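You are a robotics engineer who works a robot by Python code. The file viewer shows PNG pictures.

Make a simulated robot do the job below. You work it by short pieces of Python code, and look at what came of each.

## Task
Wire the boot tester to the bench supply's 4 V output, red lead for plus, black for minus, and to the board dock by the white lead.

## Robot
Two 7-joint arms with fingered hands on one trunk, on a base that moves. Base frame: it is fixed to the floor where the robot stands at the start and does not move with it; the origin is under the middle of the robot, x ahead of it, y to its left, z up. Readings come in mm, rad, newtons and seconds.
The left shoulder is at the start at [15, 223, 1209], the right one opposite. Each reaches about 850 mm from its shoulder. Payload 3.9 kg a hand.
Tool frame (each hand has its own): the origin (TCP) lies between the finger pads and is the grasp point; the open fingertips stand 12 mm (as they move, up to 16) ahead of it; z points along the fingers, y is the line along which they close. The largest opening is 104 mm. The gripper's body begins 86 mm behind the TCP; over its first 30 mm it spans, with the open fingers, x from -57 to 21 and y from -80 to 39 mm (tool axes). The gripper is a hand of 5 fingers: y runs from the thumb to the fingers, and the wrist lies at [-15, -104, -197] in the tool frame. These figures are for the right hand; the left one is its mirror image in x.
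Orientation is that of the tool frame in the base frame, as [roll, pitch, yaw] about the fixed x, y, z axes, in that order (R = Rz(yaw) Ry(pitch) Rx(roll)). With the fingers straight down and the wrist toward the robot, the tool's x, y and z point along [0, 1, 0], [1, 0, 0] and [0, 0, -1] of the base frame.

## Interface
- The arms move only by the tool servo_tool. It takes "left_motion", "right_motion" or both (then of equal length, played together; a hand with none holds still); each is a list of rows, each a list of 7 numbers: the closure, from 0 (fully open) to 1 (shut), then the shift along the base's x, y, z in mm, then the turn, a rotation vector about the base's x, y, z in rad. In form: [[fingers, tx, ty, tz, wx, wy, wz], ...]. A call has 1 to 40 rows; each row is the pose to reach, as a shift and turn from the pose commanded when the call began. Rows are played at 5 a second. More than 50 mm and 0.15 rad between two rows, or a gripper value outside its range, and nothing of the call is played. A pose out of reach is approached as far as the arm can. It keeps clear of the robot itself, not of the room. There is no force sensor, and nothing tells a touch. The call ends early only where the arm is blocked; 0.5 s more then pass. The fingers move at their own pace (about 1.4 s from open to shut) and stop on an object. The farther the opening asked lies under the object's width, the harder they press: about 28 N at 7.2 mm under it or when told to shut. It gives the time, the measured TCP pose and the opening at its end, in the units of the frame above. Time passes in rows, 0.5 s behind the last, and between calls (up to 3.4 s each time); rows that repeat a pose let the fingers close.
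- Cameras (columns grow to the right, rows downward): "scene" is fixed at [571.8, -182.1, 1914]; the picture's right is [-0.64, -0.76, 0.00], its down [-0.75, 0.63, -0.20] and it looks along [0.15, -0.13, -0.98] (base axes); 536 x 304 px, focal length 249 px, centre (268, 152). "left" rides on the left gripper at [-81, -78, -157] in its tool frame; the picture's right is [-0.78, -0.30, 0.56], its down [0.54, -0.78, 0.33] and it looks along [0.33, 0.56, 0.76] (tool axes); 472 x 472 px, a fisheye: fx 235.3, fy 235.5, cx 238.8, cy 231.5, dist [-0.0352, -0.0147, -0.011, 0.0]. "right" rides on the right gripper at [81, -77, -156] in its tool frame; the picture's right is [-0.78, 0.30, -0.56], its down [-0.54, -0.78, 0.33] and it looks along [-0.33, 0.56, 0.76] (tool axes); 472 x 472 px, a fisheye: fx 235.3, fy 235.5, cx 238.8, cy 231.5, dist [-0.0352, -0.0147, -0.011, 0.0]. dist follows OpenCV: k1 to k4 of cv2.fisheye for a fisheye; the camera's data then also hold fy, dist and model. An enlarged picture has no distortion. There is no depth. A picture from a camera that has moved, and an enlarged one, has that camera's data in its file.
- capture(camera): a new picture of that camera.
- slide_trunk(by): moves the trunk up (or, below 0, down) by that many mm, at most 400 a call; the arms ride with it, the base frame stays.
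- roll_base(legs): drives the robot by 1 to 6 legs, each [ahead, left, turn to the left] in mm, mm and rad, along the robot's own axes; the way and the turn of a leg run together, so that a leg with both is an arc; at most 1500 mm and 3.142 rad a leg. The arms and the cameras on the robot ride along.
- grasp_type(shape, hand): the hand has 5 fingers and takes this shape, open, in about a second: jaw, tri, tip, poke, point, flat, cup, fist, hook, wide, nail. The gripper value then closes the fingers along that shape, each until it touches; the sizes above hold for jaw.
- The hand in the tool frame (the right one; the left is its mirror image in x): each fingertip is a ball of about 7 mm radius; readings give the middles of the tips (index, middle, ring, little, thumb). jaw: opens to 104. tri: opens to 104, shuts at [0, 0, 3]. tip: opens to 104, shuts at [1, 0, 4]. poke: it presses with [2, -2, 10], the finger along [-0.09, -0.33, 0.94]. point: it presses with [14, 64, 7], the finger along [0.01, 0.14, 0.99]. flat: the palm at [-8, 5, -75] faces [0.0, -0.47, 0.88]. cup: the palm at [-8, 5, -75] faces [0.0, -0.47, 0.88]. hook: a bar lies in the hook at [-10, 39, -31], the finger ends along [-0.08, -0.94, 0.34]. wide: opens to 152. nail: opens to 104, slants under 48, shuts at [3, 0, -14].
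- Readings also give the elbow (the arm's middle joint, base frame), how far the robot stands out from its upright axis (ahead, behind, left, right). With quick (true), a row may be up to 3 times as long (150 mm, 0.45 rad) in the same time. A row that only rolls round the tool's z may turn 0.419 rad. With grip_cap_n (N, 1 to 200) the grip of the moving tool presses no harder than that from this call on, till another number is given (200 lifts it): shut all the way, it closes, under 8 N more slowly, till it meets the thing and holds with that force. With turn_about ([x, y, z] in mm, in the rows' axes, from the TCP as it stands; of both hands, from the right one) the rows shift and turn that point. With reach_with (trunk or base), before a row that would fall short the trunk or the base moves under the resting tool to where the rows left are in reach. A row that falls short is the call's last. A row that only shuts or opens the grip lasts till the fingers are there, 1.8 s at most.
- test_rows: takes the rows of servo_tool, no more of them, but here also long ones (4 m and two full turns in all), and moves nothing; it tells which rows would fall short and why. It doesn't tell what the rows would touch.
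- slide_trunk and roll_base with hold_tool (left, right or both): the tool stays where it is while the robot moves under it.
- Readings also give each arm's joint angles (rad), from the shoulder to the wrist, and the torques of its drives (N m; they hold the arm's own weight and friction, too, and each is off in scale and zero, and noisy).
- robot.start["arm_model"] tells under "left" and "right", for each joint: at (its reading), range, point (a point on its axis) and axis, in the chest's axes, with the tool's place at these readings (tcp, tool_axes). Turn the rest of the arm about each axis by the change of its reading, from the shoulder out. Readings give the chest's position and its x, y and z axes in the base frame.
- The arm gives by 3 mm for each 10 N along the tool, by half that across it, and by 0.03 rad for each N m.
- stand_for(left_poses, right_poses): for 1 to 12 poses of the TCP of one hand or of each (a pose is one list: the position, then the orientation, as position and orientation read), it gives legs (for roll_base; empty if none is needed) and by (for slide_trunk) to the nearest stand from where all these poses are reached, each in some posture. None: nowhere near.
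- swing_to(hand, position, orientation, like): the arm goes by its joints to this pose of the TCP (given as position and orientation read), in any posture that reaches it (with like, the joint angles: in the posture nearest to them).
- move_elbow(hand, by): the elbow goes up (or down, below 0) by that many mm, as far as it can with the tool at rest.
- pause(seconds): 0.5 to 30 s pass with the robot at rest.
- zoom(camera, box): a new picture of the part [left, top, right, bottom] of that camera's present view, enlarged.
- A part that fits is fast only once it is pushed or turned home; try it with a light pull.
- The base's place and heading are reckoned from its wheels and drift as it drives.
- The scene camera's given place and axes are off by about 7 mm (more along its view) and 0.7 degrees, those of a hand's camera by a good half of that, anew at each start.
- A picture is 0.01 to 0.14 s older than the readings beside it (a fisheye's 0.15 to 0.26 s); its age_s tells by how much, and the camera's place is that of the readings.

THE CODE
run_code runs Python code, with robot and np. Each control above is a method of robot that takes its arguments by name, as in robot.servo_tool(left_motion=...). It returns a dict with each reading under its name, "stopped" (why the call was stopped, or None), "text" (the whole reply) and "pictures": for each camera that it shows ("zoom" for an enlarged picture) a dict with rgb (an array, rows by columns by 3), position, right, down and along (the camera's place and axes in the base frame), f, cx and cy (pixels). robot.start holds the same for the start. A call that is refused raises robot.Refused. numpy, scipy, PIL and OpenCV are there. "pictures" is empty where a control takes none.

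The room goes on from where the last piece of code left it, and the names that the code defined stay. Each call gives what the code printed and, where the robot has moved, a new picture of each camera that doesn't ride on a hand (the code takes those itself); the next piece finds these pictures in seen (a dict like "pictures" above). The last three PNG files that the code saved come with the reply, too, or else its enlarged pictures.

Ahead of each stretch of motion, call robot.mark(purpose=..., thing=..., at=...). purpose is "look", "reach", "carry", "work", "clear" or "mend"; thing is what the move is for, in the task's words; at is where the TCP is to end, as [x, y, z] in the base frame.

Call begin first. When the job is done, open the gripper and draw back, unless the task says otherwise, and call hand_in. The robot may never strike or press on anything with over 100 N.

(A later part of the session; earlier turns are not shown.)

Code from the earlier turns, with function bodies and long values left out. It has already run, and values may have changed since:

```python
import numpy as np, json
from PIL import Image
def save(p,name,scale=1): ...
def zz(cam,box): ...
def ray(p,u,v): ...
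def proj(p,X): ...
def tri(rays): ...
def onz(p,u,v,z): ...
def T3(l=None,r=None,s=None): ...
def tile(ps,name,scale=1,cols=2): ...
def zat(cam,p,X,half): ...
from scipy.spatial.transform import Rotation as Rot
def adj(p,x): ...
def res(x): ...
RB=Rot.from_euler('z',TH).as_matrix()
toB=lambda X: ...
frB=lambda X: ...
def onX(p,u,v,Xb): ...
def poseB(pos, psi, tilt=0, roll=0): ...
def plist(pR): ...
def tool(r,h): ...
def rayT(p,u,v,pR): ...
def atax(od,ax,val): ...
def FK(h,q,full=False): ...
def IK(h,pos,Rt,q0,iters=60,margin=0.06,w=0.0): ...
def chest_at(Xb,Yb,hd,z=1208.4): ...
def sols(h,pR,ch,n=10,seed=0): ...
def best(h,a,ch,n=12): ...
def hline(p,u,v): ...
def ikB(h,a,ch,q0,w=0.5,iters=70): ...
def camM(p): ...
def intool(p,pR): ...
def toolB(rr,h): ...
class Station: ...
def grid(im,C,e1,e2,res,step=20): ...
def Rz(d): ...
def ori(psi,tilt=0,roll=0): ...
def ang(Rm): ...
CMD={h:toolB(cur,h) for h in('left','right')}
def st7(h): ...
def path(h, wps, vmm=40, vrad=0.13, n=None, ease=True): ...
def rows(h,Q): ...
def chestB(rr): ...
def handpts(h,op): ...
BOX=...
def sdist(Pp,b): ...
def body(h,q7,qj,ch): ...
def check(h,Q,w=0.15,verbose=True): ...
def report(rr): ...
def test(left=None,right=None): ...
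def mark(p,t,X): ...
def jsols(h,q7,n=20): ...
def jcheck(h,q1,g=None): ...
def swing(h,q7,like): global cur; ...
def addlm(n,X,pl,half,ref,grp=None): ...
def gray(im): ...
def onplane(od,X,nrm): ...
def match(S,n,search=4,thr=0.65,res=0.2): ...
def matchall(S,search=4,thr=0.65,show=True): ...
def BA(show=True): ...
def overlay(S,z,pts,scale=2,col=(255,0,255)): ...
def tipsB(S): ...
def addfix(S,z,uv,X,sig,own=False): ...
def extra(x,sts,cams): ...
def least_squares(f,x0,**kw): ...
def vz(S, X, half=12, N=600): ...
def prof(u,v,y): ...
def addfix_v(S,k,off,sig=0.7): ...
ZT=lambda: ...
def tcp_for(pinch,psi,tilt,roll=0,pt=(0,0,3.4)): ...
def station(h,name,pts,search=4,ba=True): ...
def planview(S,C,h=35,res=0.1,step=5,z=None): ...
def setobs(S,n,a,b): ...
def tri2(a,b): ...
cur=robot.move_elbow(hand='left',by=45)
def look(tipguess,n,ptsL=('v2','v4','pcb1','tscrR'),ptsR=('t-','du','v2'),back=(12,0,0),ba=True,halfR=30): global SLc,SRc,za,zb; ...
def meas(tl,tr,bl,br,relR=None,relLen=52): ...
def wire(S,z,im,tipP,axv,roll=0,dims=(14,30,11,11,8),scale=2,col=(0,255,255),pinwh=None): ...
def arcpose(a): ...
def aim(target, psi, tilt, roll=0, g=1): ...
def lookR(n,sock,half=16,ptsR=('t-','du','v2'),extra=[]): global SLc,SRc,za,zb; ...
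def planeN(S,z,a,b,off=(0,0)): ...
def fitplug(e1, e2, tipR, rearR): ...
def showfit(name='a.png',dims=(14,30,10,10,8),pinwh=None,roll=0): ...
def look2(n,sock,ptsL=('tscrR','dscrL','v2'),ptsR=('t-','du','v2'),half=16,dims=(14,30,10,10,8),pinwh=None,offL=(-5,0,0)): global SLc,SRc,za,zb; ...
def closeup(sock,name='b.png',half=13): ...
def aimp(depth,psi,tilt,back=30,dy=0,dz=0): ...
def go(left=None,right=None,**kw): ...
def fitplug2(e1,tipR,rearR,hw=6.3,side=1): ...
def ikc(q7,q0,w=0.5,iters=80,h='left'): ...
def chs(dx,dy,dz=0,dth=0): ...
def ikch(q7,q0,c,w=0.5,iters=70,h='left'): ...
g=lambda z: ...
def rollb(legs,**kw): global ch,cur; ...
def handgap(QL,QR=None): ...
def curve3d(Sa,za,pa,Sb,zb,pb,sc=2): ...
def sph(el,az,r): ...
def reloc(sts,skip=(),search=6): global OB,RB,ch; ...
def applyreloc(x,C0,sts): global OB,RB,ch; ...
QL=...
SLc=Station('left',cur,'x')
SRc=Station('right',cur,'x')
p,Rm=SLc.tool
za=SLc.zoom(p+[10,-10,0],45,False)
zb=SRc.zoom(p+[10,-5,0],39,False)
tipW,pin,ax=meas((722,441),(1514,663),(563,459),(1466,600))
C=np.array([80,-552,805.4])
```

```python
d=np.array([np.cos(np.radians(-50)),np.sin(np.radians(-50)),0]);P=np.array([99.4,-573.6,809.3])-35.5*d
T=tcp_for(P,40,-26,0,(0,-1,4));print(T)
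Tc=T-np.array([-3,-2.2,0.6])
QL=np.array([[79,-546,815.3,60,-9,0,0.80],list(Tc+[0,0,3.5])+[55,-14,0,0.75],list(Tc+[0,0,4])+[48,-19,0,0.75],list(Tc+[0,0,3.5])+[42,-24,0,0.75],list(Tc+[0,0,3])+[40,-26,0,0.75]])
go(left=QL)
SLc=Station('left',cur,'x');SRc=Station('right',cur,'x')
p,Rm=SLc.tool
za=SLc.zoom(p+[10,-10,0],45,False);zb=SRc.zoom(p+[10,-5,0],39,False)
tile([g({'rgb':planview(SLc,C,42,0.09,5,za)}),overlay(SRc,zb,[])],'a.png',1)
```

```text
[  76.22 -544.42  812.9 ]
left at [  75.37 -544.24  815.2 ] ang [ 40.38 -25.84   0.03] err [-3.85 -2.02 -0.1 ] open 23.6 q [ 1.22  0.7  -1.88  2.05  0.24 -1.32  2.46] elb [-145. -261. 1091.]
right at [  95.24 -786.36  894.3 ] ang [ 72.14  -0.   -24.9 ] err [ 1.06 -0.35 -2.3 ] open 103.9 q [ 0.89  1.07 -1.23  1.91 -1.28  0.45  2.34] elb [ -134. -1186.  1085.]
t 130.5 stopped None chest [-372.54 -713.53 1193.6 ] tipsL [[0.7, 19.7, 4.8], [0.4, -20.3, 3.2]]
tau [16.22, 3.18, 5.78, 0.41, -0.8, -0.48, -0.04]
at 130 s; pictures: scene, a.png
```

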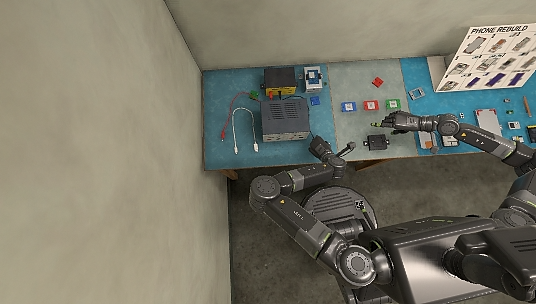

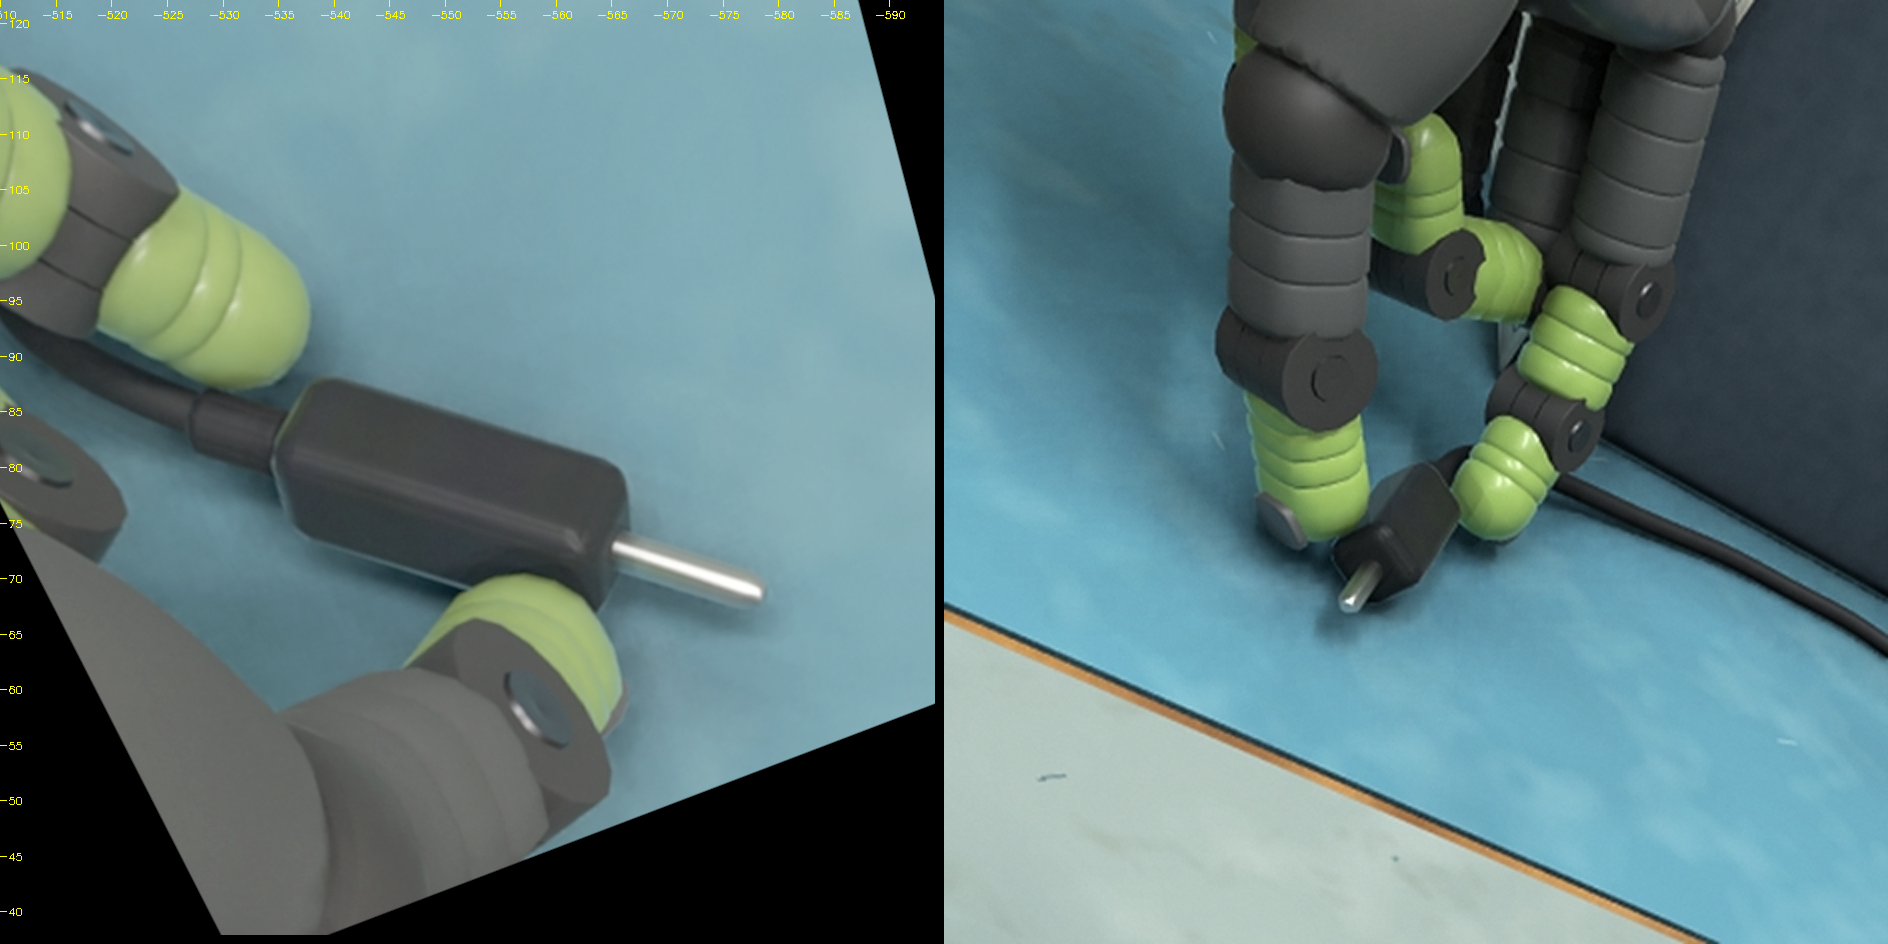

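```python
tile([overlay(SLc,za,[]),overlay(SRc,zb,[])],'a.png',1)
q0=np.array(cur['left_joint angles'])
for rl in(0,-15,-30):
    W=[[76,-546,815,-40,-20,0,1],[66,-535,845,-65,-15,rl,1],[50,-525,852,-110,-10,rl*0.7,1],[42,-510,852,-170,-10,0,1],[48,-480,850,-230,-12,0,1],[56,-445,848,-280,-15,0,1]]
    Q=path('left',W,vrad=0.14);print(rl);check('left',Q)
    Qs=Q[1::2] if len(Q)>40 else Q
    print(robot.test_rows(left_motion=rows('left',Qs))['text'][:900])
```

```text
0
left 43 rows ikerr 60.6 q [ 1.95  0.28 -2.54  2.01  1.12 -1.22 -2.97] elbow [ -68. -371. 1286.] {'table': (5, 'itip', 1), 'supply': (-16, 'palm2', 9)}
left hand would fall short: row 12, 13, 14, 15, 16, 17, 18, 19, 20 (row 12: the arm would meet the robot's body; short by 2.0 mm and 2.164 rad; another posture of the arm reaches the last pose; with reach_with the robot looks for a place from which the rows are in reach)
left fingertips at the last pose, as now bent (base frame): [[667.0, -440.0, 843.0], [634.0, -442.0, 891.0], [620.0, -432.0, 894.0], [609.0, -423.0, 898.0], [638.0, -469.0, 845.0]]
-15
left 43 rows ikerr 60.6 q [ 1.95  0.28 -2.54  2.01  1.12 -1.22 -2.97] elbow [ -68. -371. 1286.] {'table': (5, 'itip', 2), 'supply': (-19, 'palm2', 13)}
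left hand would fall short: row 13, 14, 15, 16, 17, 18, 19, 20 (row 13: the arm would meet the robot's body; short by 2.0 mm and 1.92 rad; another posture of the arm reaches the last pose; with reach_with the robot looks for a place from which the rows are in reach)
left fingertips at the last pose, as now bent (base frame): [[667.0, -440.0, 843.0], [634.0, -442.0, 891.0], [620.0, -432.0, 894.0], [609.0, -423.0, 898.0], [638.0, -469.0, 845.0]]
-30
left 45 rows ikerr 60.6 q [ 1.95  0.28 -2.54  2.01  1.12 -1.22 -2.97] elbow [ -68. -371. 1286.] {'table': (5, 'itip', 2), 'supply': (-22, 'palm2', 16)}
left hand would fall short: row 14, 15, 16, 17, 18, 19, 20, 21 (row 14: the arm would meet the robot's body; short by 1.0 mm and 1.902 rad; another posture of the arm reaches the last pose; with reach_with the robot looks for a place from which the rows are in reach)
left fingertips at the last pose, as now bent (base frame): [[667.0, -440.0, 843.0], [634.0, -442.0, 891.0], [620.0, -432.0, 894.0], [609.0, -423.0, 898.0], [638.0, -469.0, 845.0]]
at 130 s; pictures: scene, a.png
```

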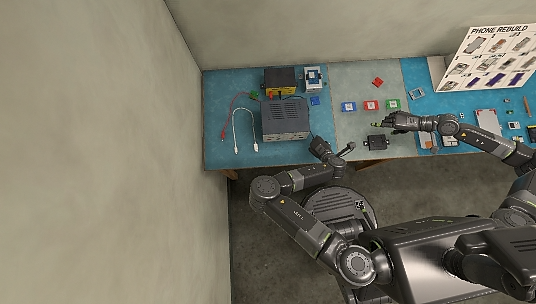

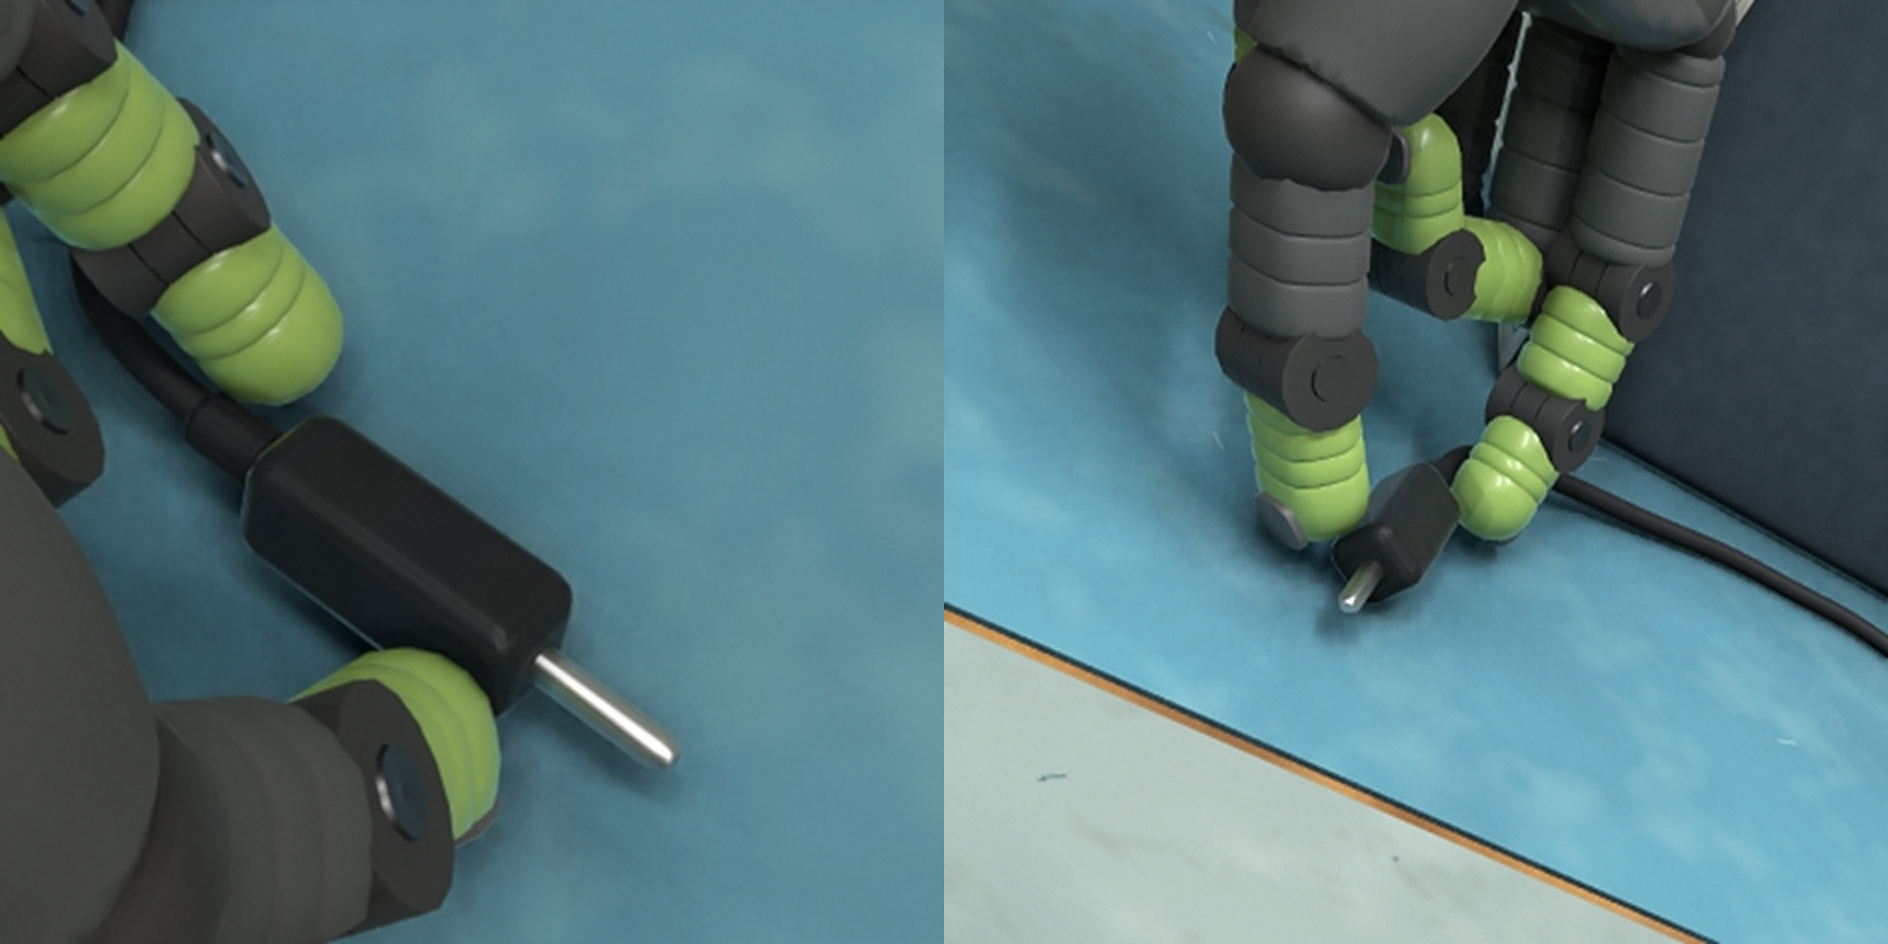

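```python
def rows(h,Q):
    p0,Rm0=CMD[h];out=[];prev=np.zeros(3)
    for q in Q:
        v=RB@Rot.from_matrix(ori(*q[3:6])@Rm0.T).as_rotvec();n=np.linalg.norm(v)
        if n>1e-6:
            c=[v*(1+2*np.pi*k/n) for k in(-1,0,1)];v=min(c,key=lambda a:np.linalg.norm(a-prev))
        prev=v
        out.append([float(np.clip(q[6],0,1))]+[float(a) for a in RB@(q[:3]-p0)]+[float(a) for a in v])
    return out
tipW,pin,ax=meas((672,760),(1349,603),(538,657),(1372,568))
print([atax(SLc.ray(za,*(np.array(u)/2)),2,807).round(1) for u in((672,760),(538,657),(258,460),(200,415))])
for rl in(0,-15,-30):
    W=[[76,-546,815,-40,-20,0,1],[60,-545,845,-65,-5,rl,1],[40,-535,852,-110,0,rl*0.7,1],[36,-515,852,-170,-10,0,1],[45,-480,850,-230,-12,0,1],[56,-445,848,-280,-15,0,1]]
    Q=path('left',W,vrad=0.14);print(rl);check('left',Q)
    Qs=np.vstack([Q[1::2],Q[-1]]) if len(Q)>40 else Q
    print(robot.test_rows(left_motion=rows('left',Qs))['text'][:500])
```

```text
tip (array([  68.33, -579.04,  809.12]), [0.8, 0.8]) len 14.0 yaw -108.0 pitch 2.3
  in tool [-17.1  -27.91  15.06] [-0.49 -0.85  0.19] gamma -23.5
[array([  68.1, -578.7,  807. ]), array([  72.6, -565.4,  807. ]), array([  81.4, -535.3,  807. ]), array([  83.7, -528.3,  807. ])]
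0
left 43 rows ikerr 60.6 q [ 1.95  0.28 -2.54  2.01  1.12 -1.22 -2.97] elbow [ -68. -371. 1286.] {'table': (5, 'itip', 2), 'supply': (-16, 'palm2', 9)}
every row is in reach
left fingertips at the last pose, as now bent (base frame): [[669.0, -439.0, 843.0], [636.0, -440.0, 891.0], [622.0, -429.0, 894.0], [612.0, -420.0, 898.0], [639.0, -467.0, 845.0]]
-15
left 44 rows ikerr 60.6 q [ 1.95  0.28 -2.54  2.01  1.12 -1.22 -2.97] elbow [ -68. -371. 1286.] {'table': (5, 'itip', 2), 'supply': (-16, 'palm2', 9)}
every row is in reach
left fingertips at the last pose, as now bent (base frame): [[669.0, -439.0, 843.0], [636.0, -440.0, 891.0], [622.0, -429.0, 894.0], [612.0, -420.0, 898.0], [639.0, -467.0, 845.0]]
-30
left 46 rows ikerr 60.6 q [ 1.95  0.28 -2.54  2.01  1.12 -1.22 -2.97] elbow [ -68. -371. 1286.] {'table': (5, 'itip', 2), 'supply': (-16, 'palm2', 9)}
every row is in reach
left fingertips at the last pose, as now bent (base frame): [[669.0, -439.0, 843.0], [636.0, -440.0, 891.0], [622.0, -429.0, 894.0], [612.0, -420.0, 898.0], [639.0, -467.0, 845.0]]
at 130 s; pictures: scene
```

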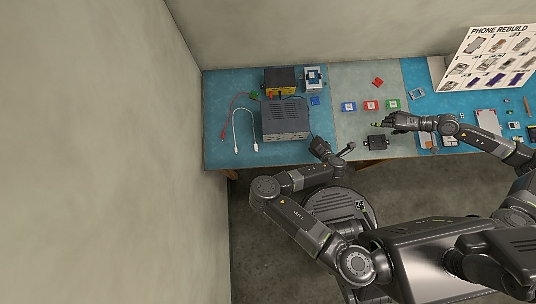

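```python
def clr(q,b='supply',h='left'):
    Pp,rad,nm=body(h,np.array(q,float),None,None);d=sdist(Pp,BOX[b])-rad;k=d.argmin();return '%3d %-6s'%(d[k],nm[k])
for G in([79,-545],[72,-541]):
  print(G)
  for psi in(-18,-30,-45,-60,-80):
    print(psi,[clr(list(tcp_for([G[0],G[1],809.3],psi,t,0,(0,-1,4)))+[psi,t,0,0.76]) for t in(-22,-15,-10,-5,0,8)])
print('at socket',[clr([101+13-36+dx,-443,846,psi,t,0,1]) for dx in(0,) for psi in(75,90) for t in(-15,-5,0,5,10)])
```

```text
[79, -545]
-18 [' -2 lMCP  ', '  2 palm2 ', '  7 palm2 ', ' 15 palm2 ', ' 23 lMCP  ', ' 34 lMCP  ']
-30 ['-18 palm2 ', ' -8 palm2 ', '  0 palm2 ', '  8 palm2 ', ' 17 palm2 ', ' 33 palm2 ']
-45 ['-11 palm2 ', ' -3 palm2 ', '  2 palm2 ', '  8 palm2 ', ' 16 palm2 ', ' 29 palm2 ']
-60 ['-11 flange', ' -2 flange', '  5 flange', ' 14 flange', ' 20 palm2 ', ' 29 palm2 ']
-80 ['-11 flange', ' -4 flange', '  0 flange', '  3 flange', '  9 flange', ' 22 flange']
[72, -541]
-18 [' -6 lMCP  ', '  0 lMCP  ', '  6 lMCP  ', ' 12 lMCP  ', ' 19 lMCP  ', ' 31 lMCP  ']
-30 ['-11 palm2 ', ' -5 palm2 ', '  1 palm2 ', '  9 palm2 ', ' 19 palm2 ', ' 34 palm2 ']
-45 ['-15 palm2 ', ' -7 palm2 ', ' -1 palm2 ', '  5 palm2 ', ' 14 palm2 ', ' 29 palm2 ']
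-60 ['-11 flange', '  0 flange', '  7 palm2 ', ' 11 palm2 ', ' 16 palm2 ', ' 27 palm2 ']
-80 ['-11 flange', ' -4 flange', '  0 flange', '  5 flange', ' 12 flange', ' 27 flange']
at socket ['  8 iPIP  ', '  2 iPIP  ', ' -3 iMCP  ', ' -9 iMCP  ', '-15 iMCP  ', ' 15 itip  ', '  7 tbase ', '  0 tbase ', ' -5 tbase ', '-10 tbase ']
at 130 s; pictures: none, as the robot has not moved
```

```python
for G in([62,-545],[55,-548],[45,-550],[65,-565]):
  print(G)
  for psi in(0,-18,-30,-45,-60,-90,-120):
    print(psi,[clr(list(tcp_for([G[0],G[1],809.3],psi,t,0,(0,-1,4)))+[psi,t,0,0.76]) for t in(-22,-15,-10,-5,0)])
l=robot.capture(camera='left')['pictures']['left'];r=robot.capture(camera='right')['pictures']['right']
tile([g(l),g(SRc.zoom(np.array([130,-500,860.]),75,False))],'b.png',2)
```

```text
[62, -545]
0 [' 10 lPIP  ', ' 12 lPIP  ', ' 15 lPIP  ', ' 18 lPIP  ', ' 21 lPIP  ']
-18 [' -1 lMCP  ', '  5 lMCP  ', ' 11 lMCP  ', ' 18 lMCP  ', ' 25 lMCP  ']
-30 [' -1 palm2 ', '  5 palm2 ', ' 12 palm2 ', ' 20 palm2 ', ' 29 palm2 ']
-45 ['-11 palm2 ', ' -2 palm2 ', '  5 palm2 ', ' 13 palm2 ', ' 23 palm2 ']
-60 ['-10 flange', '  4 flange', ' 11 palm2 ', ' 16 palm2 ', ' 22 palm2 ']
-90 ['-11 flange', ' -3 flange', '  0 flange', '  5 flange', ' 11 flange']
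-120 [' 20 flange', ' 16 flange', ' 14 flange', ' 12 flange', ' 10 flange']
[55, -548]
0 [' 17 lPIP  ', ' 19 lPIP  ', ' 22 lPIP  ', ' 24 lPIP  ', ' 28 lPIP  ']
-18 ['  4 lMCP  ', ' 11 lMCP  ', ' 17 lMCP  ', ' 24 lMCP  ', ' 30 lMCP  ']
-30 ['  5 palm2 ', ' 12 palm2 ', ' 19 palm2 ', ' 27 lMCP  ', ' 34 lMCP  ']
-45 [' -7 palm2 ', '  3 palm2 ', ' 11 palm2 ', ' 20 palm2 ', ' 29 palm2 ']
-60 [' -6 flange', '  8 flange', ' 14 palm2 ', ' 21 palm2 ', ' 28 palm2 ']
-90 ['-10 flange', ' -2 flange', '  1 flange', '  7 flange', ' 16 flange']
-120 [' 22 flange', ' 19 flange', ' 16 flange', ' 14 flange', ' 12 flange']
[45, -550]
0 [' 26 lPIP  ', ' 28 lPIP  ', ' 30 lPIP  ', ' 33 lPIP  ', ' 35 lPIP  ']
-18 [' 13 lMCP  ', ' 20 lMCP  ', ' 25 lMCP  ', ' 31 lMCP  ', ' 37 lPIP  ']
-30 [' 12 lMCP  ', ' 20 lMCP  ', ' 26 lMCP  ', ' 32 lMCP  ', ' 39 lMCP  ']
-45 ['  0 palm2 ', ' 11 palm2 ', ' 19 palm2 ', ' 28 palm2 ', ' 38 palm2 ']
-60 ['  0 flange', ' 13 palm2 ', ' 19 palm2 ', ' 27 palm2 ', ' 35 palm2 ']
-90 [' -9 flange', ' -2 flange', '  4 flange', ' 12 flange', ' 22 flange']
-120 [' 24 flange', ' 20 flange', ' 18 flange', ' 15 flange', ' 14 flange']
[65, -565]
0 [' 20 lMCP  ', ' 25 lMCP  ', ' 30 lMCP  ', ' 36 lPIP  ', ' 40 lPIP  ']
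-18 [' 15 palm2 ', ' 24 palm2 ', ' 30 lMCP  ', ' 37 lMCP  ', ' 44 lMCP  ']
-30 ['  4 palm2 ', ' 15 palm2 ', ' 24 palm2 ', ' 32 palm2 ', ' 42 palm2 ']
-45 ['  3 flange', ' 16 palm2 ', ' 23 palm2 ', ' 30 palm2 ', ' 39 palm2 ']
-60 ['-11 flange', '  3 flange', ' 14 flange', ' 26 flange', ' 39 flange']
-90 [' -1 flange', '  4 flange', '  8 flange', ' 11 flange', ' 16 flange']
-120 [' 34 wrist ', ' 33 flange', ' 30 flange', ' 26 flange', ' 22 flange']
at 130 s; pictures: b.png
```

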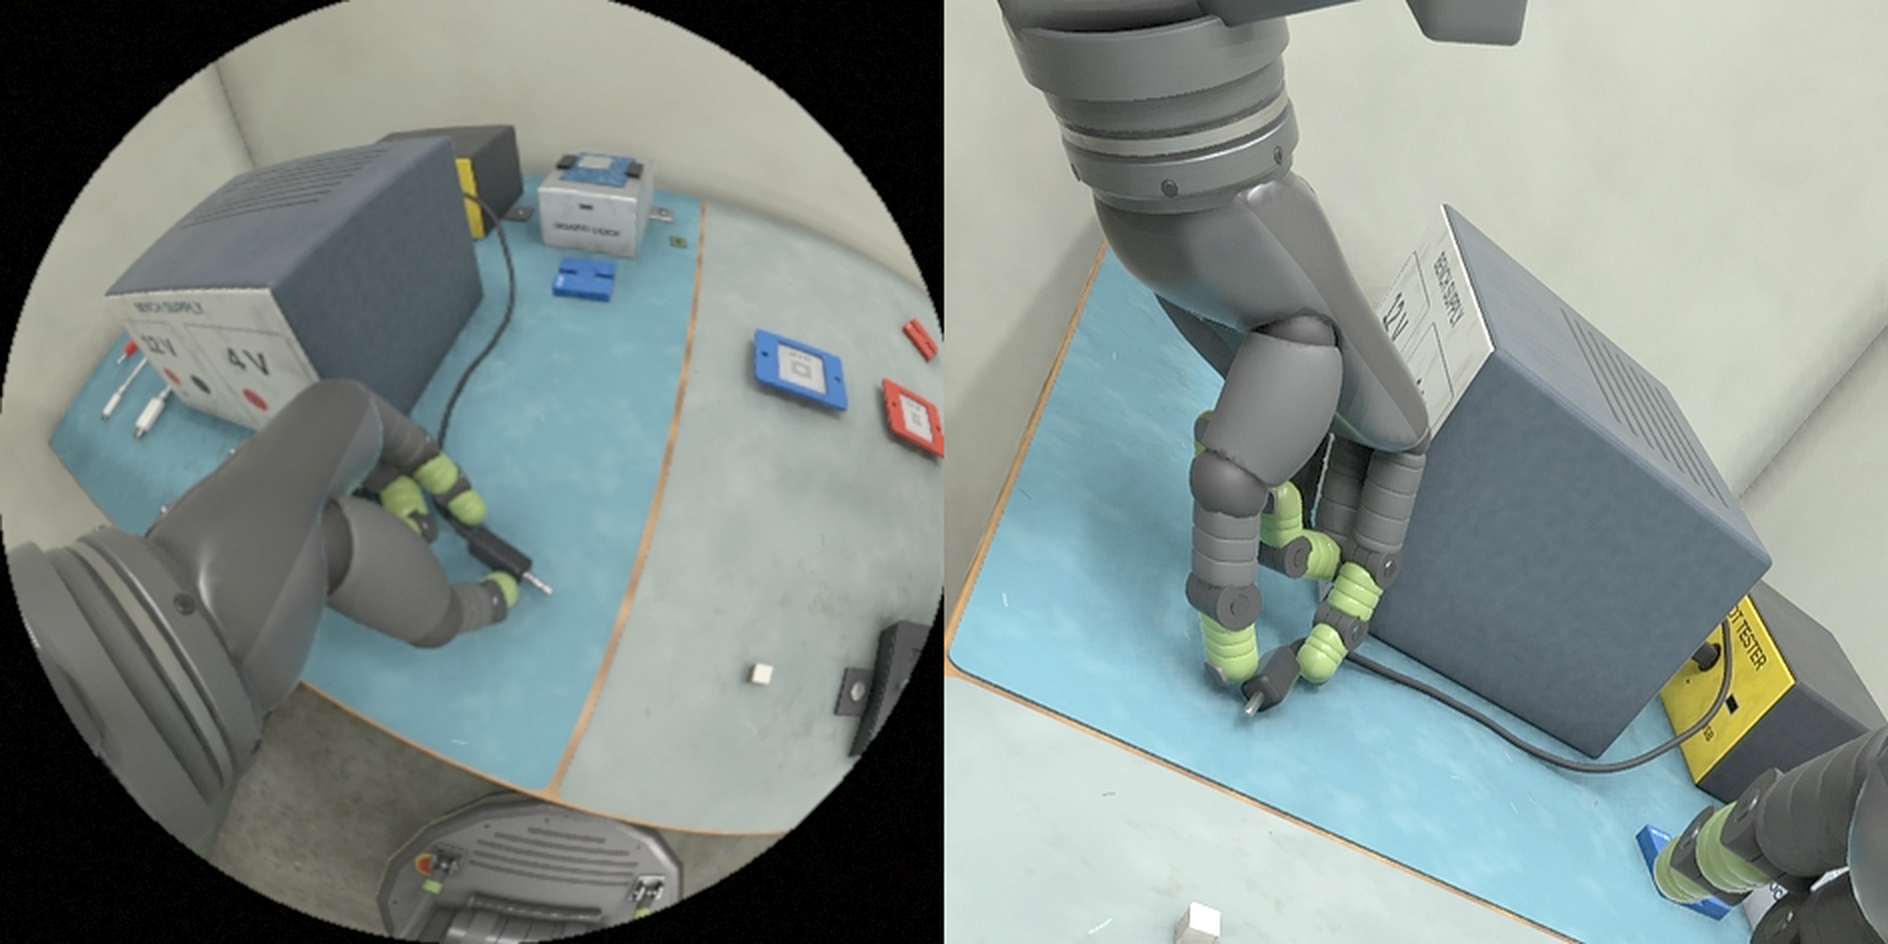

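```python
bias=np.array([-3.8,-2.0,0.0])
def cmdfor(G,psi,t,dz=0,gr=0.77): return list(tcp_for([G[0],G[1],809.3+dz],psi,t,0,(0,-1,4))-bias)+[psi,t,0,gr]
QL=path('left',[cmdfor((76,-547),15,-14,2),cmdfor((73,-546),-18,-10,1.5)],vrad=0.14)
check('left',QL+np.r_[bias,0,0,0,0]);go(left=np.vstack([QL,QL[-1]]))
def plugpics(C,h=42):
    global SLc,SRc,za,zb
    SLc=Station('left',cur,'x');SRc=Station('right',cur,'x')
    p,Rm=SLc.tool
    za=SLc.zoom(p+Rm@[-10,0,8],48,False);zb=SRc.zoom(p+Rm@[-10,0,8],39,False)
    tile([g({'rgb':overlay(SLc,za,[])}),overlay(SRc,zb,[])],'a.png',1)
    if C is not None:Image.fromarray(g({'rgb':planview(SLc,np.array(C,float),h,0.1,5,za)})).save('b.png')
plugpics([68,-550,805.4])
```

```text
left 10 rows ikerr 0.0 q [ 1.01  0.84 -1.44  1.91  0.74 -0.82  0.87] elbow [-195. -234. 1065.] {'table': (5, 'itip', 9), 'supply': (8, 'lMCP', 6)}
left at [  75.47 -544.04  813.7 ] ang [-17.46 -10.08  -0.03] err [-2.5  -0.39 -1.04] open 22.1 q [ 1.59  0.73 -2.21  1.91  0.56 -0.53  1.47] elb [-131. -250. 1180.]
right at [  95.34 -786.16  894.3 ] ang [ 72.14  -0.   -24.9 ] err [ 1.16 -0.15 -2.3 ] open 103.9 q [ 0.9   1.07 -1.23  1.91 -1.28  0.45  2.35] elb [ -134. -1186.  1085.]
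t 133.3 stopped None chest [-372.65 -712.87 1194.  ] tipsL [[0.0, 19.0, 5.5], [0.0, -20.5, 2.9]]
tau [18.73, 0.88, 5.84, -0.9, -0.18, 0.04, -0.1]
at 133 s; pictures: scene, a.png, b.png
```

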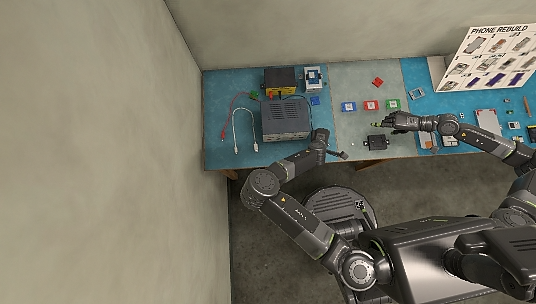

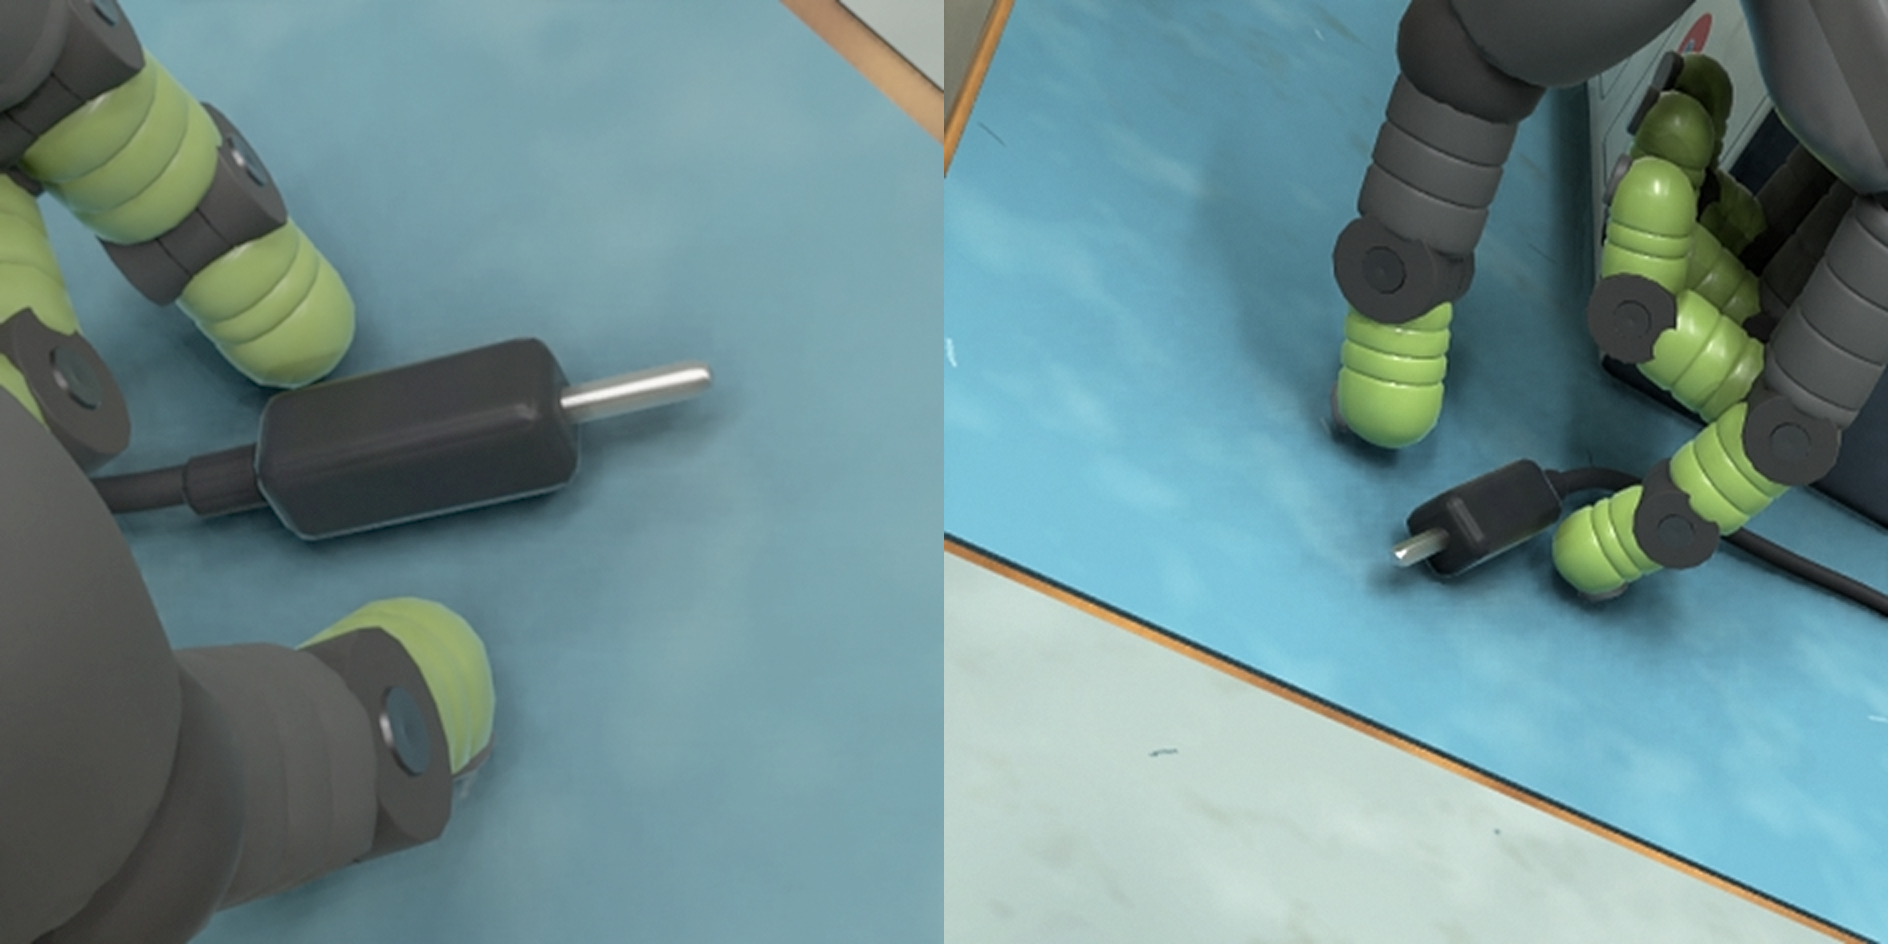

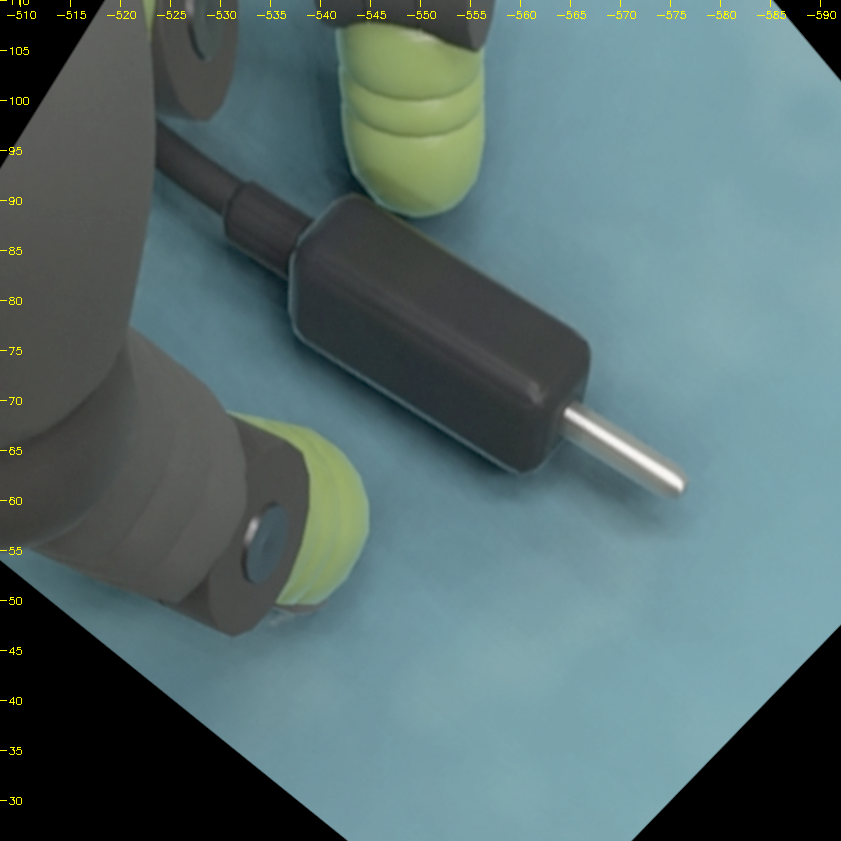

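```python
tipW,pin,ax=meas((710,374),(1397,552),(566,403),(1442,538))
d=np.array([np.cos(np.radians(-121.7)),np.sin(np.radians(-121.7))]);G=np.array([61.3,-576.3])-33.8*d;print(G)
bias=np.array([-2.5,-0.5,-1.0])
q1=cmdfor(G-[1.5,0],-24,-9,1.0,0.77);q2=cmdfor(G,-29,-9,-0.3,0.78);q3=list(q2);q3[6]=1
QL=np.array([q1,q2,q3,q3]);check('left',QL+np.r_[bias,0,0,0,0]);print(QL)
mark('reach','black lead, free plug',q2)
go(left=QL,grip_cap_n=11)
plugpics([68,-550,805.4])
```

```text
tip (array([  59.86, -576.22,  808.63]), [0.2, 0.2]) len 13.8 yaw -124.7 pitch 4.1
  in tool [-33.95  -5.23  11.19] [-0.95 -0.3   0.1 ] gamma -6.0
[  79.06 -547.54]
left 4 rows ikerr 0.0 q [ 1.31  0.81 -1.81  1.82  0.95 -0.58  0.73] elbow [-161. -236. 1121.] {'table': (3, 'itip', 3), 'supply': (4, 'palm2', 3)}
[[  81.23 -546.88  815.25  -24.     -9.      0.      0.77]
 [  82.74 -546.98  813.95  -29.     -9.      0.      0.78]
 [  82.74 -546.98  813.95  -29.     -9.      0.      1.  ]
 [  82.74 -546.98  813.95  -29.     -9.      0.      1.  ]]
left at [  81.5  -550.02  812.1 ] ang [-28.51  -9.45  -0.09] err [-1.24 -3.04 -1.85] open 6.9 q [ 1.68  0.67 -2.32  1.83  0.71 -0.33  1.25] elb [-121. -264. 1201.]
right at [  95.42 -786.1   894.2 ] ang [ 72.14  -0.   -24.9 ] err [ 1.24 -0.09 -2.4 ] open 103.9 q [ 0.9   1.07 -1.23  1.92 -1.29  0.45  2.35] elb [ -140. -1191.  1084.]
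t 135.6 stopped None chest [-371.41 -713.2  1192.  ] tipsL [[-0.8, 9.3, 4.0], [0.5, -13.2, 2.9]]
tau [19.21, 1.69, 5.69, -1.09, -0.11, 0.12, -0.06]
at 136 s; pictures: scene, a.png, b.png
```

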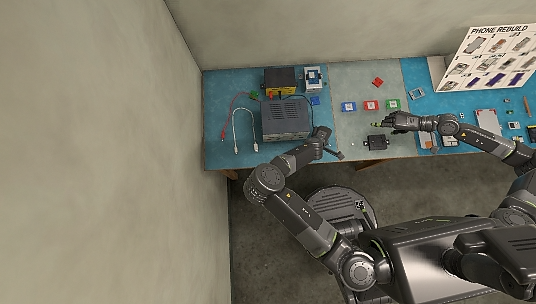

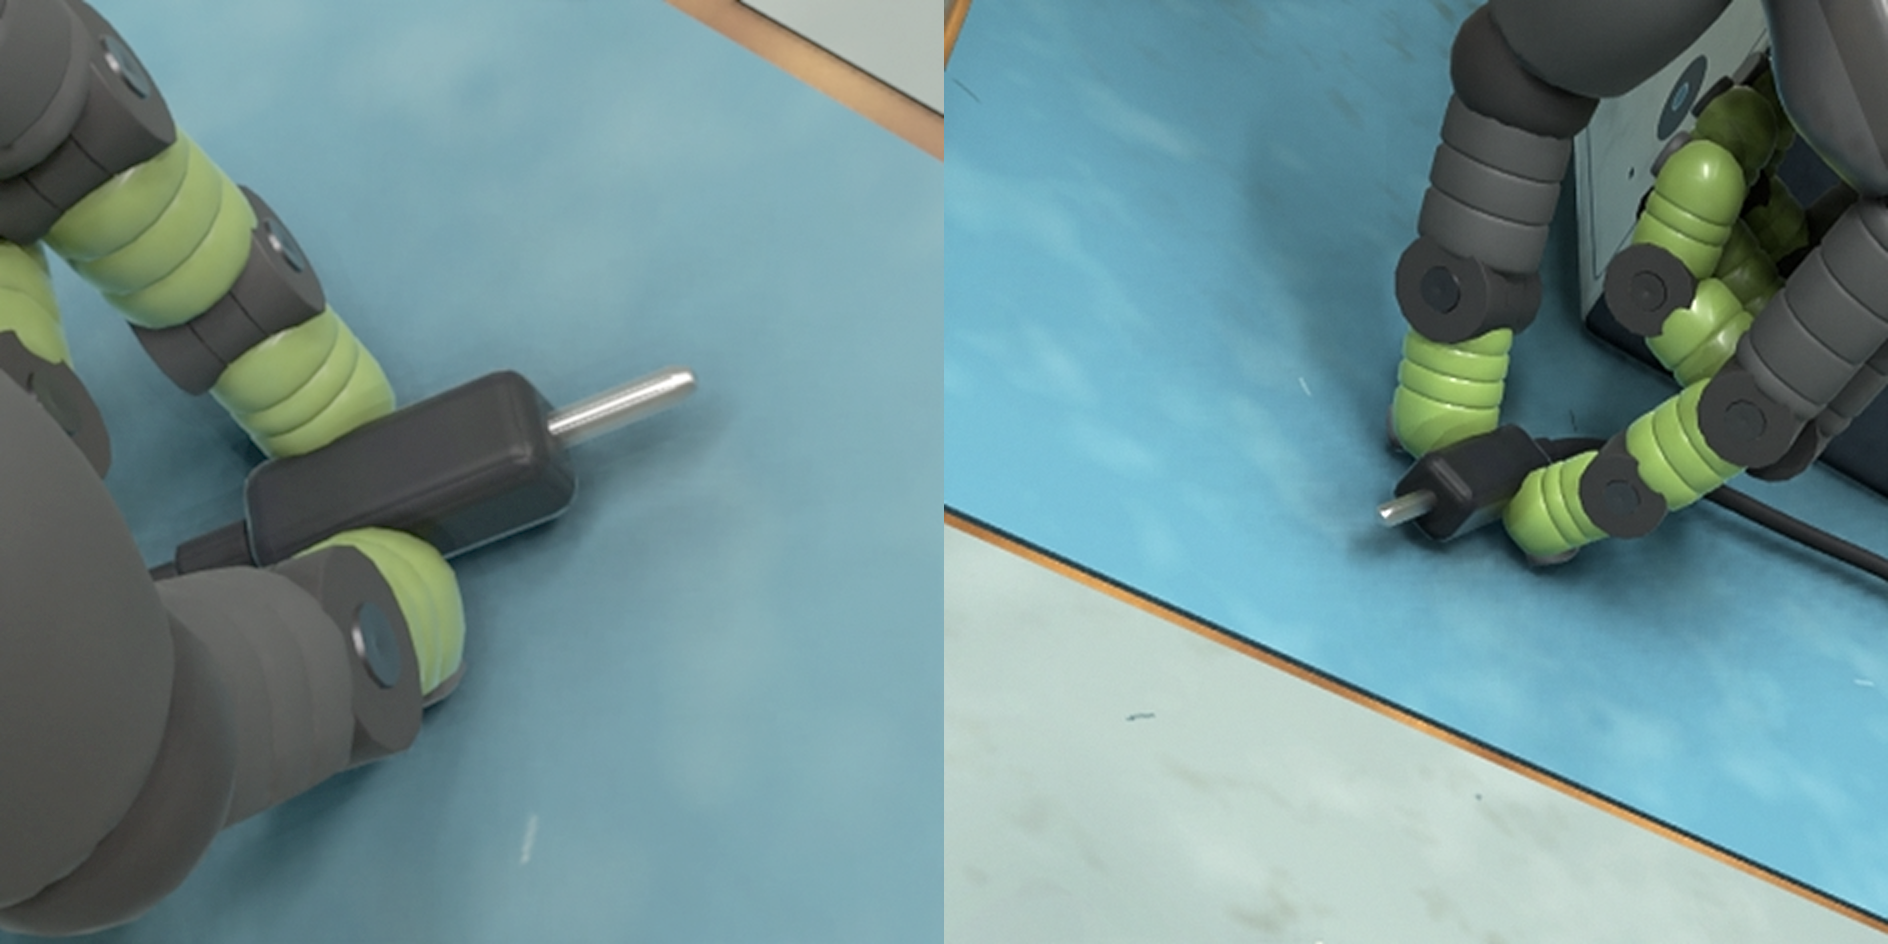

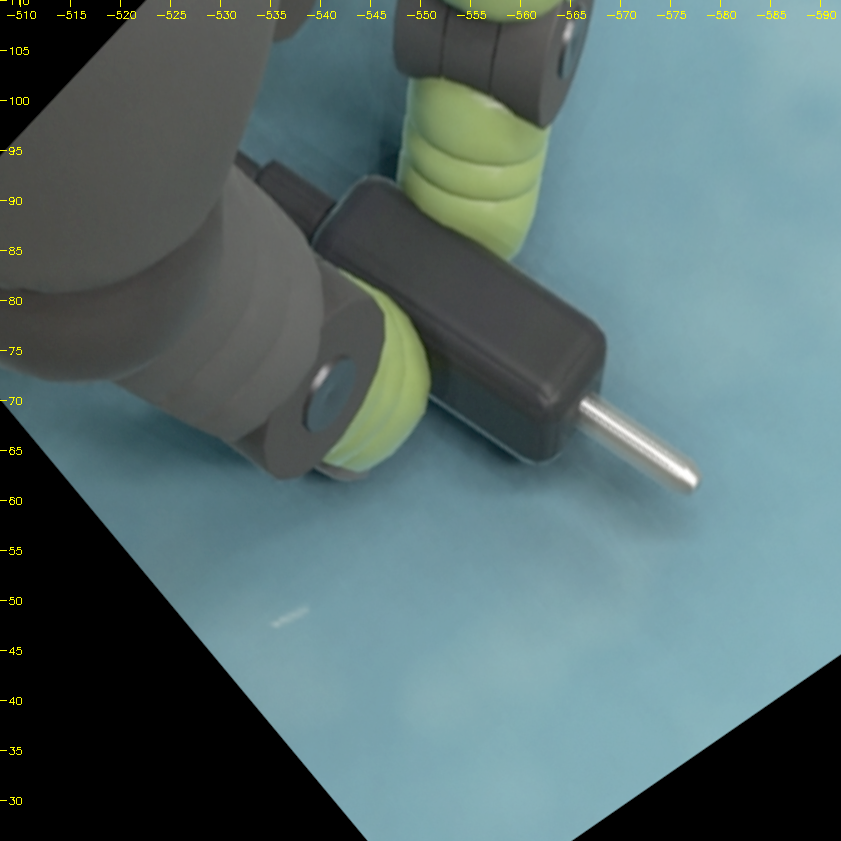

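```python
tipW,pin,ax=meas((694,377),(1383,514),(553,428),(1430,500))
WL=[[72,-556,830,-38,-7,0,1],[50,-556,848,-80,-4,-8,1],[36,-535,852,-130,-3,-5,1],[38,-505,850,-180,-5,0,1],[44,-475,848,-230,-7,0,1],[52,-447,846,-275,-8,0,1]]
QL=path('left',WL,vrad=0.145);n=len(QL);print(n)
QRm=path('right',[[45,-700,880,55,0,-25,0]],n=9)
QR=np.vstack([[st7('right')]*(n-9),QRm])
check('left',QL);check('right',QR);handgap(QL,QR);test(QL,QR)
print([clr(q) for q in QL[::3]])
```

```text
tip (array([  60.12, -577.22,  809.56]), [0.5, 0.5]) len 13.7 yaw -126.3 pitch 2.7
  in tool [-33.23  -5.81   8.1 ] [-0.98 -0.14  0.12] gamma -6.7
32
left 32 rows ikerr 82.0 q [ 1.96  0.22 -2.54  1.92  1.37 -1.2  -2.97] elbow [ -63. -387. 1291.] {'table': (11, 'itip', 0), 'supply': (9, 'palm2', 0)}
right 32 rows ikerr 0.0 q [ 1.21  0.88 -1.8   2.19 -0.02 -0.57  1.29] elbow [  -74. -1143.  1103.] {'table': (46, 'ttip', 31)}
handgap (114, 'wrist', 'iPIP', 28)
left hand would fall short: row 28, 29, 30, 31, 32 (row 28: joint 7 at its end (1 is at the shoulder); short by 4.0 mm and 0.105 rad; another posture of the arm reaches the last pose; with reach_with the robot looks for a place from which the rows are in reach)
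left fingertips at the last pose, as now bent (base frame): [[656.0, -445.0, 842.0], [635.0, -443.0, 898.0], [619.0, -435.0, 903.0], [610.0, -428.0, 908.0], [641.0, -461.0, 842.0]]
right fingertips at the last pose, as now bent (base frame): [[547.0, -634.0, 901.0], [478.0, -667.0, 920.0], [477.0, -684.0, 925.0], [476.0, -696.0, 930.0], [446.0, -668.0, 851.0]]
['  9 palm2 ', ' 24 palm2 ', ' 31 palm2 ', ' 33 flange', ' 31 tbase ', ' 27 tbase ', ' 27 tbase ', ' 29 tbase ', ' 32 tbase ', ' 35 tbase ', ' 38 iPIP  ']
at 136 s; pictures: scene
```

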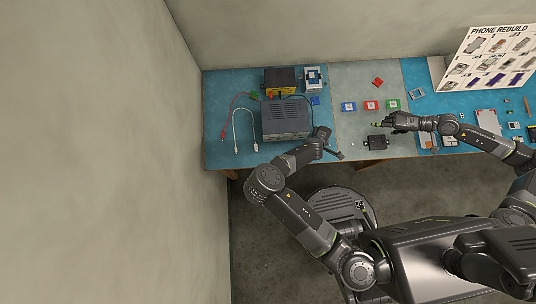

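```python
qn=np.array(cur['left_joint angles']);ch=chestB(cur)
_,_,pts,axs=FK('left',qn,True);f=ch[1]@axs[4];a7=ch[1]@axs[6];p,Rm=toolB(cur,'left');print('forearm',-f,'last',-a7,'last in tool',-a7@Rm)
def tst(QL):
    Qs=QL if len(QL)<=40 else np.vstack([QL[1::2],QL[-1]])
    return robot.test_rows(left_motion=rows('left',Qs))['text'].split('\n')[0][:150]
for rl in(0,-10,-18,-26):
  for tl in(-12,-4):
    WL=[[70,-558,832,-42,tl,rl*0.7,1],[55,-558,848,-70,tl,rl,1],[36,-535,852,-130,-3,rl*0.3,1],[38,-505,850,-180,-5,0,1],[44,-475,848,-230,-7,0,1],[52,-447,846,-280,-8,0,1]]
    QL=path('left',WL,vrad=0.145);print(rl,tl,len(QL),min(int(clr(q)[:3]) for q in QL),tst(QL))
```

```text
forearm [ 0.37 -0.68 -0.63] last [ 0.47 -0.4  -0.79] last in tool [-0.   0.6  0.8]
0 -12 33 4 left hand would fall short: row 28, 29, 30, 31, 32, 33 (row 28: joint 7 at its end (1 is at the shoulder); short by 2.0 mm and 0.052 rad; another post
0 -4 33 9 left hand would fall short: row 28, 29, 30, 31, 32, 33 (row 28: joint 7 at its end (1 is at the shoulder); short by 2.0 mm and 0.052 rad; another post
-10 -12 33 4 every row is in reach
-10 -4 33 8 every row is in reach
-18 -12 34 3 every row is in reach
-18 -4 34 7 every row is in reach
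-26 -12 35 -3 every row is in reach
-26 -4 35 6 every row is in reach
at 136 s; pictures: scene
```

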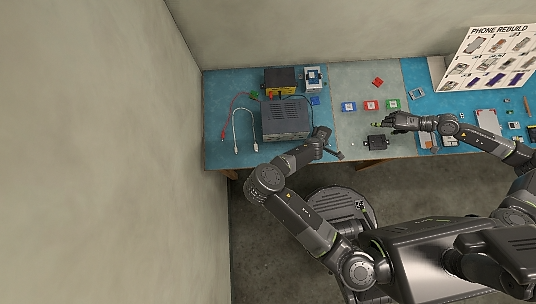

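```python
WL=[[70,-558,830,-42,-4,-10,1],[55,-558,842,-70,-4,-15,1],[36,-535,846,-130,-3,-5,1],[38,-505,846,-180,-5,-2,1],[44,-475,846,-230,-7,-3,1],[52,-447,846,-275,-7,-3,1]]
QL=path('left',WL,vrad=0.14);n=len(QL)
QRm=path('right',[[45,-700,880,55,0,-25,0]],n=10)
QR=np.vstack([[st7('right')]*(n-10),QRm]);QL=np.vstack([QL,QL[-1]]);QR=np.vstack([QR,QR[-1]])
t=robot.test_rows(left_motion=rows('left',QL),right_motion=rows('right',QR))['text'];print(n,t[:60])
if t.startswith('every'):
    mark('carry','black lead to the supply 4 V minus',[66,-445,846])
    go(left=QL,right=QR)
    l=robot.capture(camera='left')['pictures']['left'];r=robot.capture(camera='right')['pictures']['right']
    plugpics(None);tile([g(l),r['rgb']],'b.png',2)
```

```text
34 every row is in reach
left fingertips at the last pose, as n
left at [  50.32 -448.5   845.4 ] ang [85.48 -7.34 -3.05] err [-1.68 -1.5  -0.6 ] open 6.3 q [ 1.71  0.43 -2.26  1.89 -1.98  1.59 -0.17] elb [ -75. -329. 1216.]
right at [  45.49 -698.91  879.1 ] ang [ 55.41  -0.13 -24.96] err [ 0.49  1.09 -0.9 ] open 103.9 q [ 0.14  0.45 -0.48  2.18 -2.5   0.94  3.  ] elb [ -241. -1057.   896.]
t 143.5 stopped None chest [-373.44 -713.82 1194.4 ] tipsL [[-0.8, 9.3, 4.0], [-2.3, -11.4, 3.7]]
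tau [18.05, 1.02, 3.89, -1.33, 0.38, 0.28, -0.24]
at 144 s; pictures: scene, a.png, b.png
```

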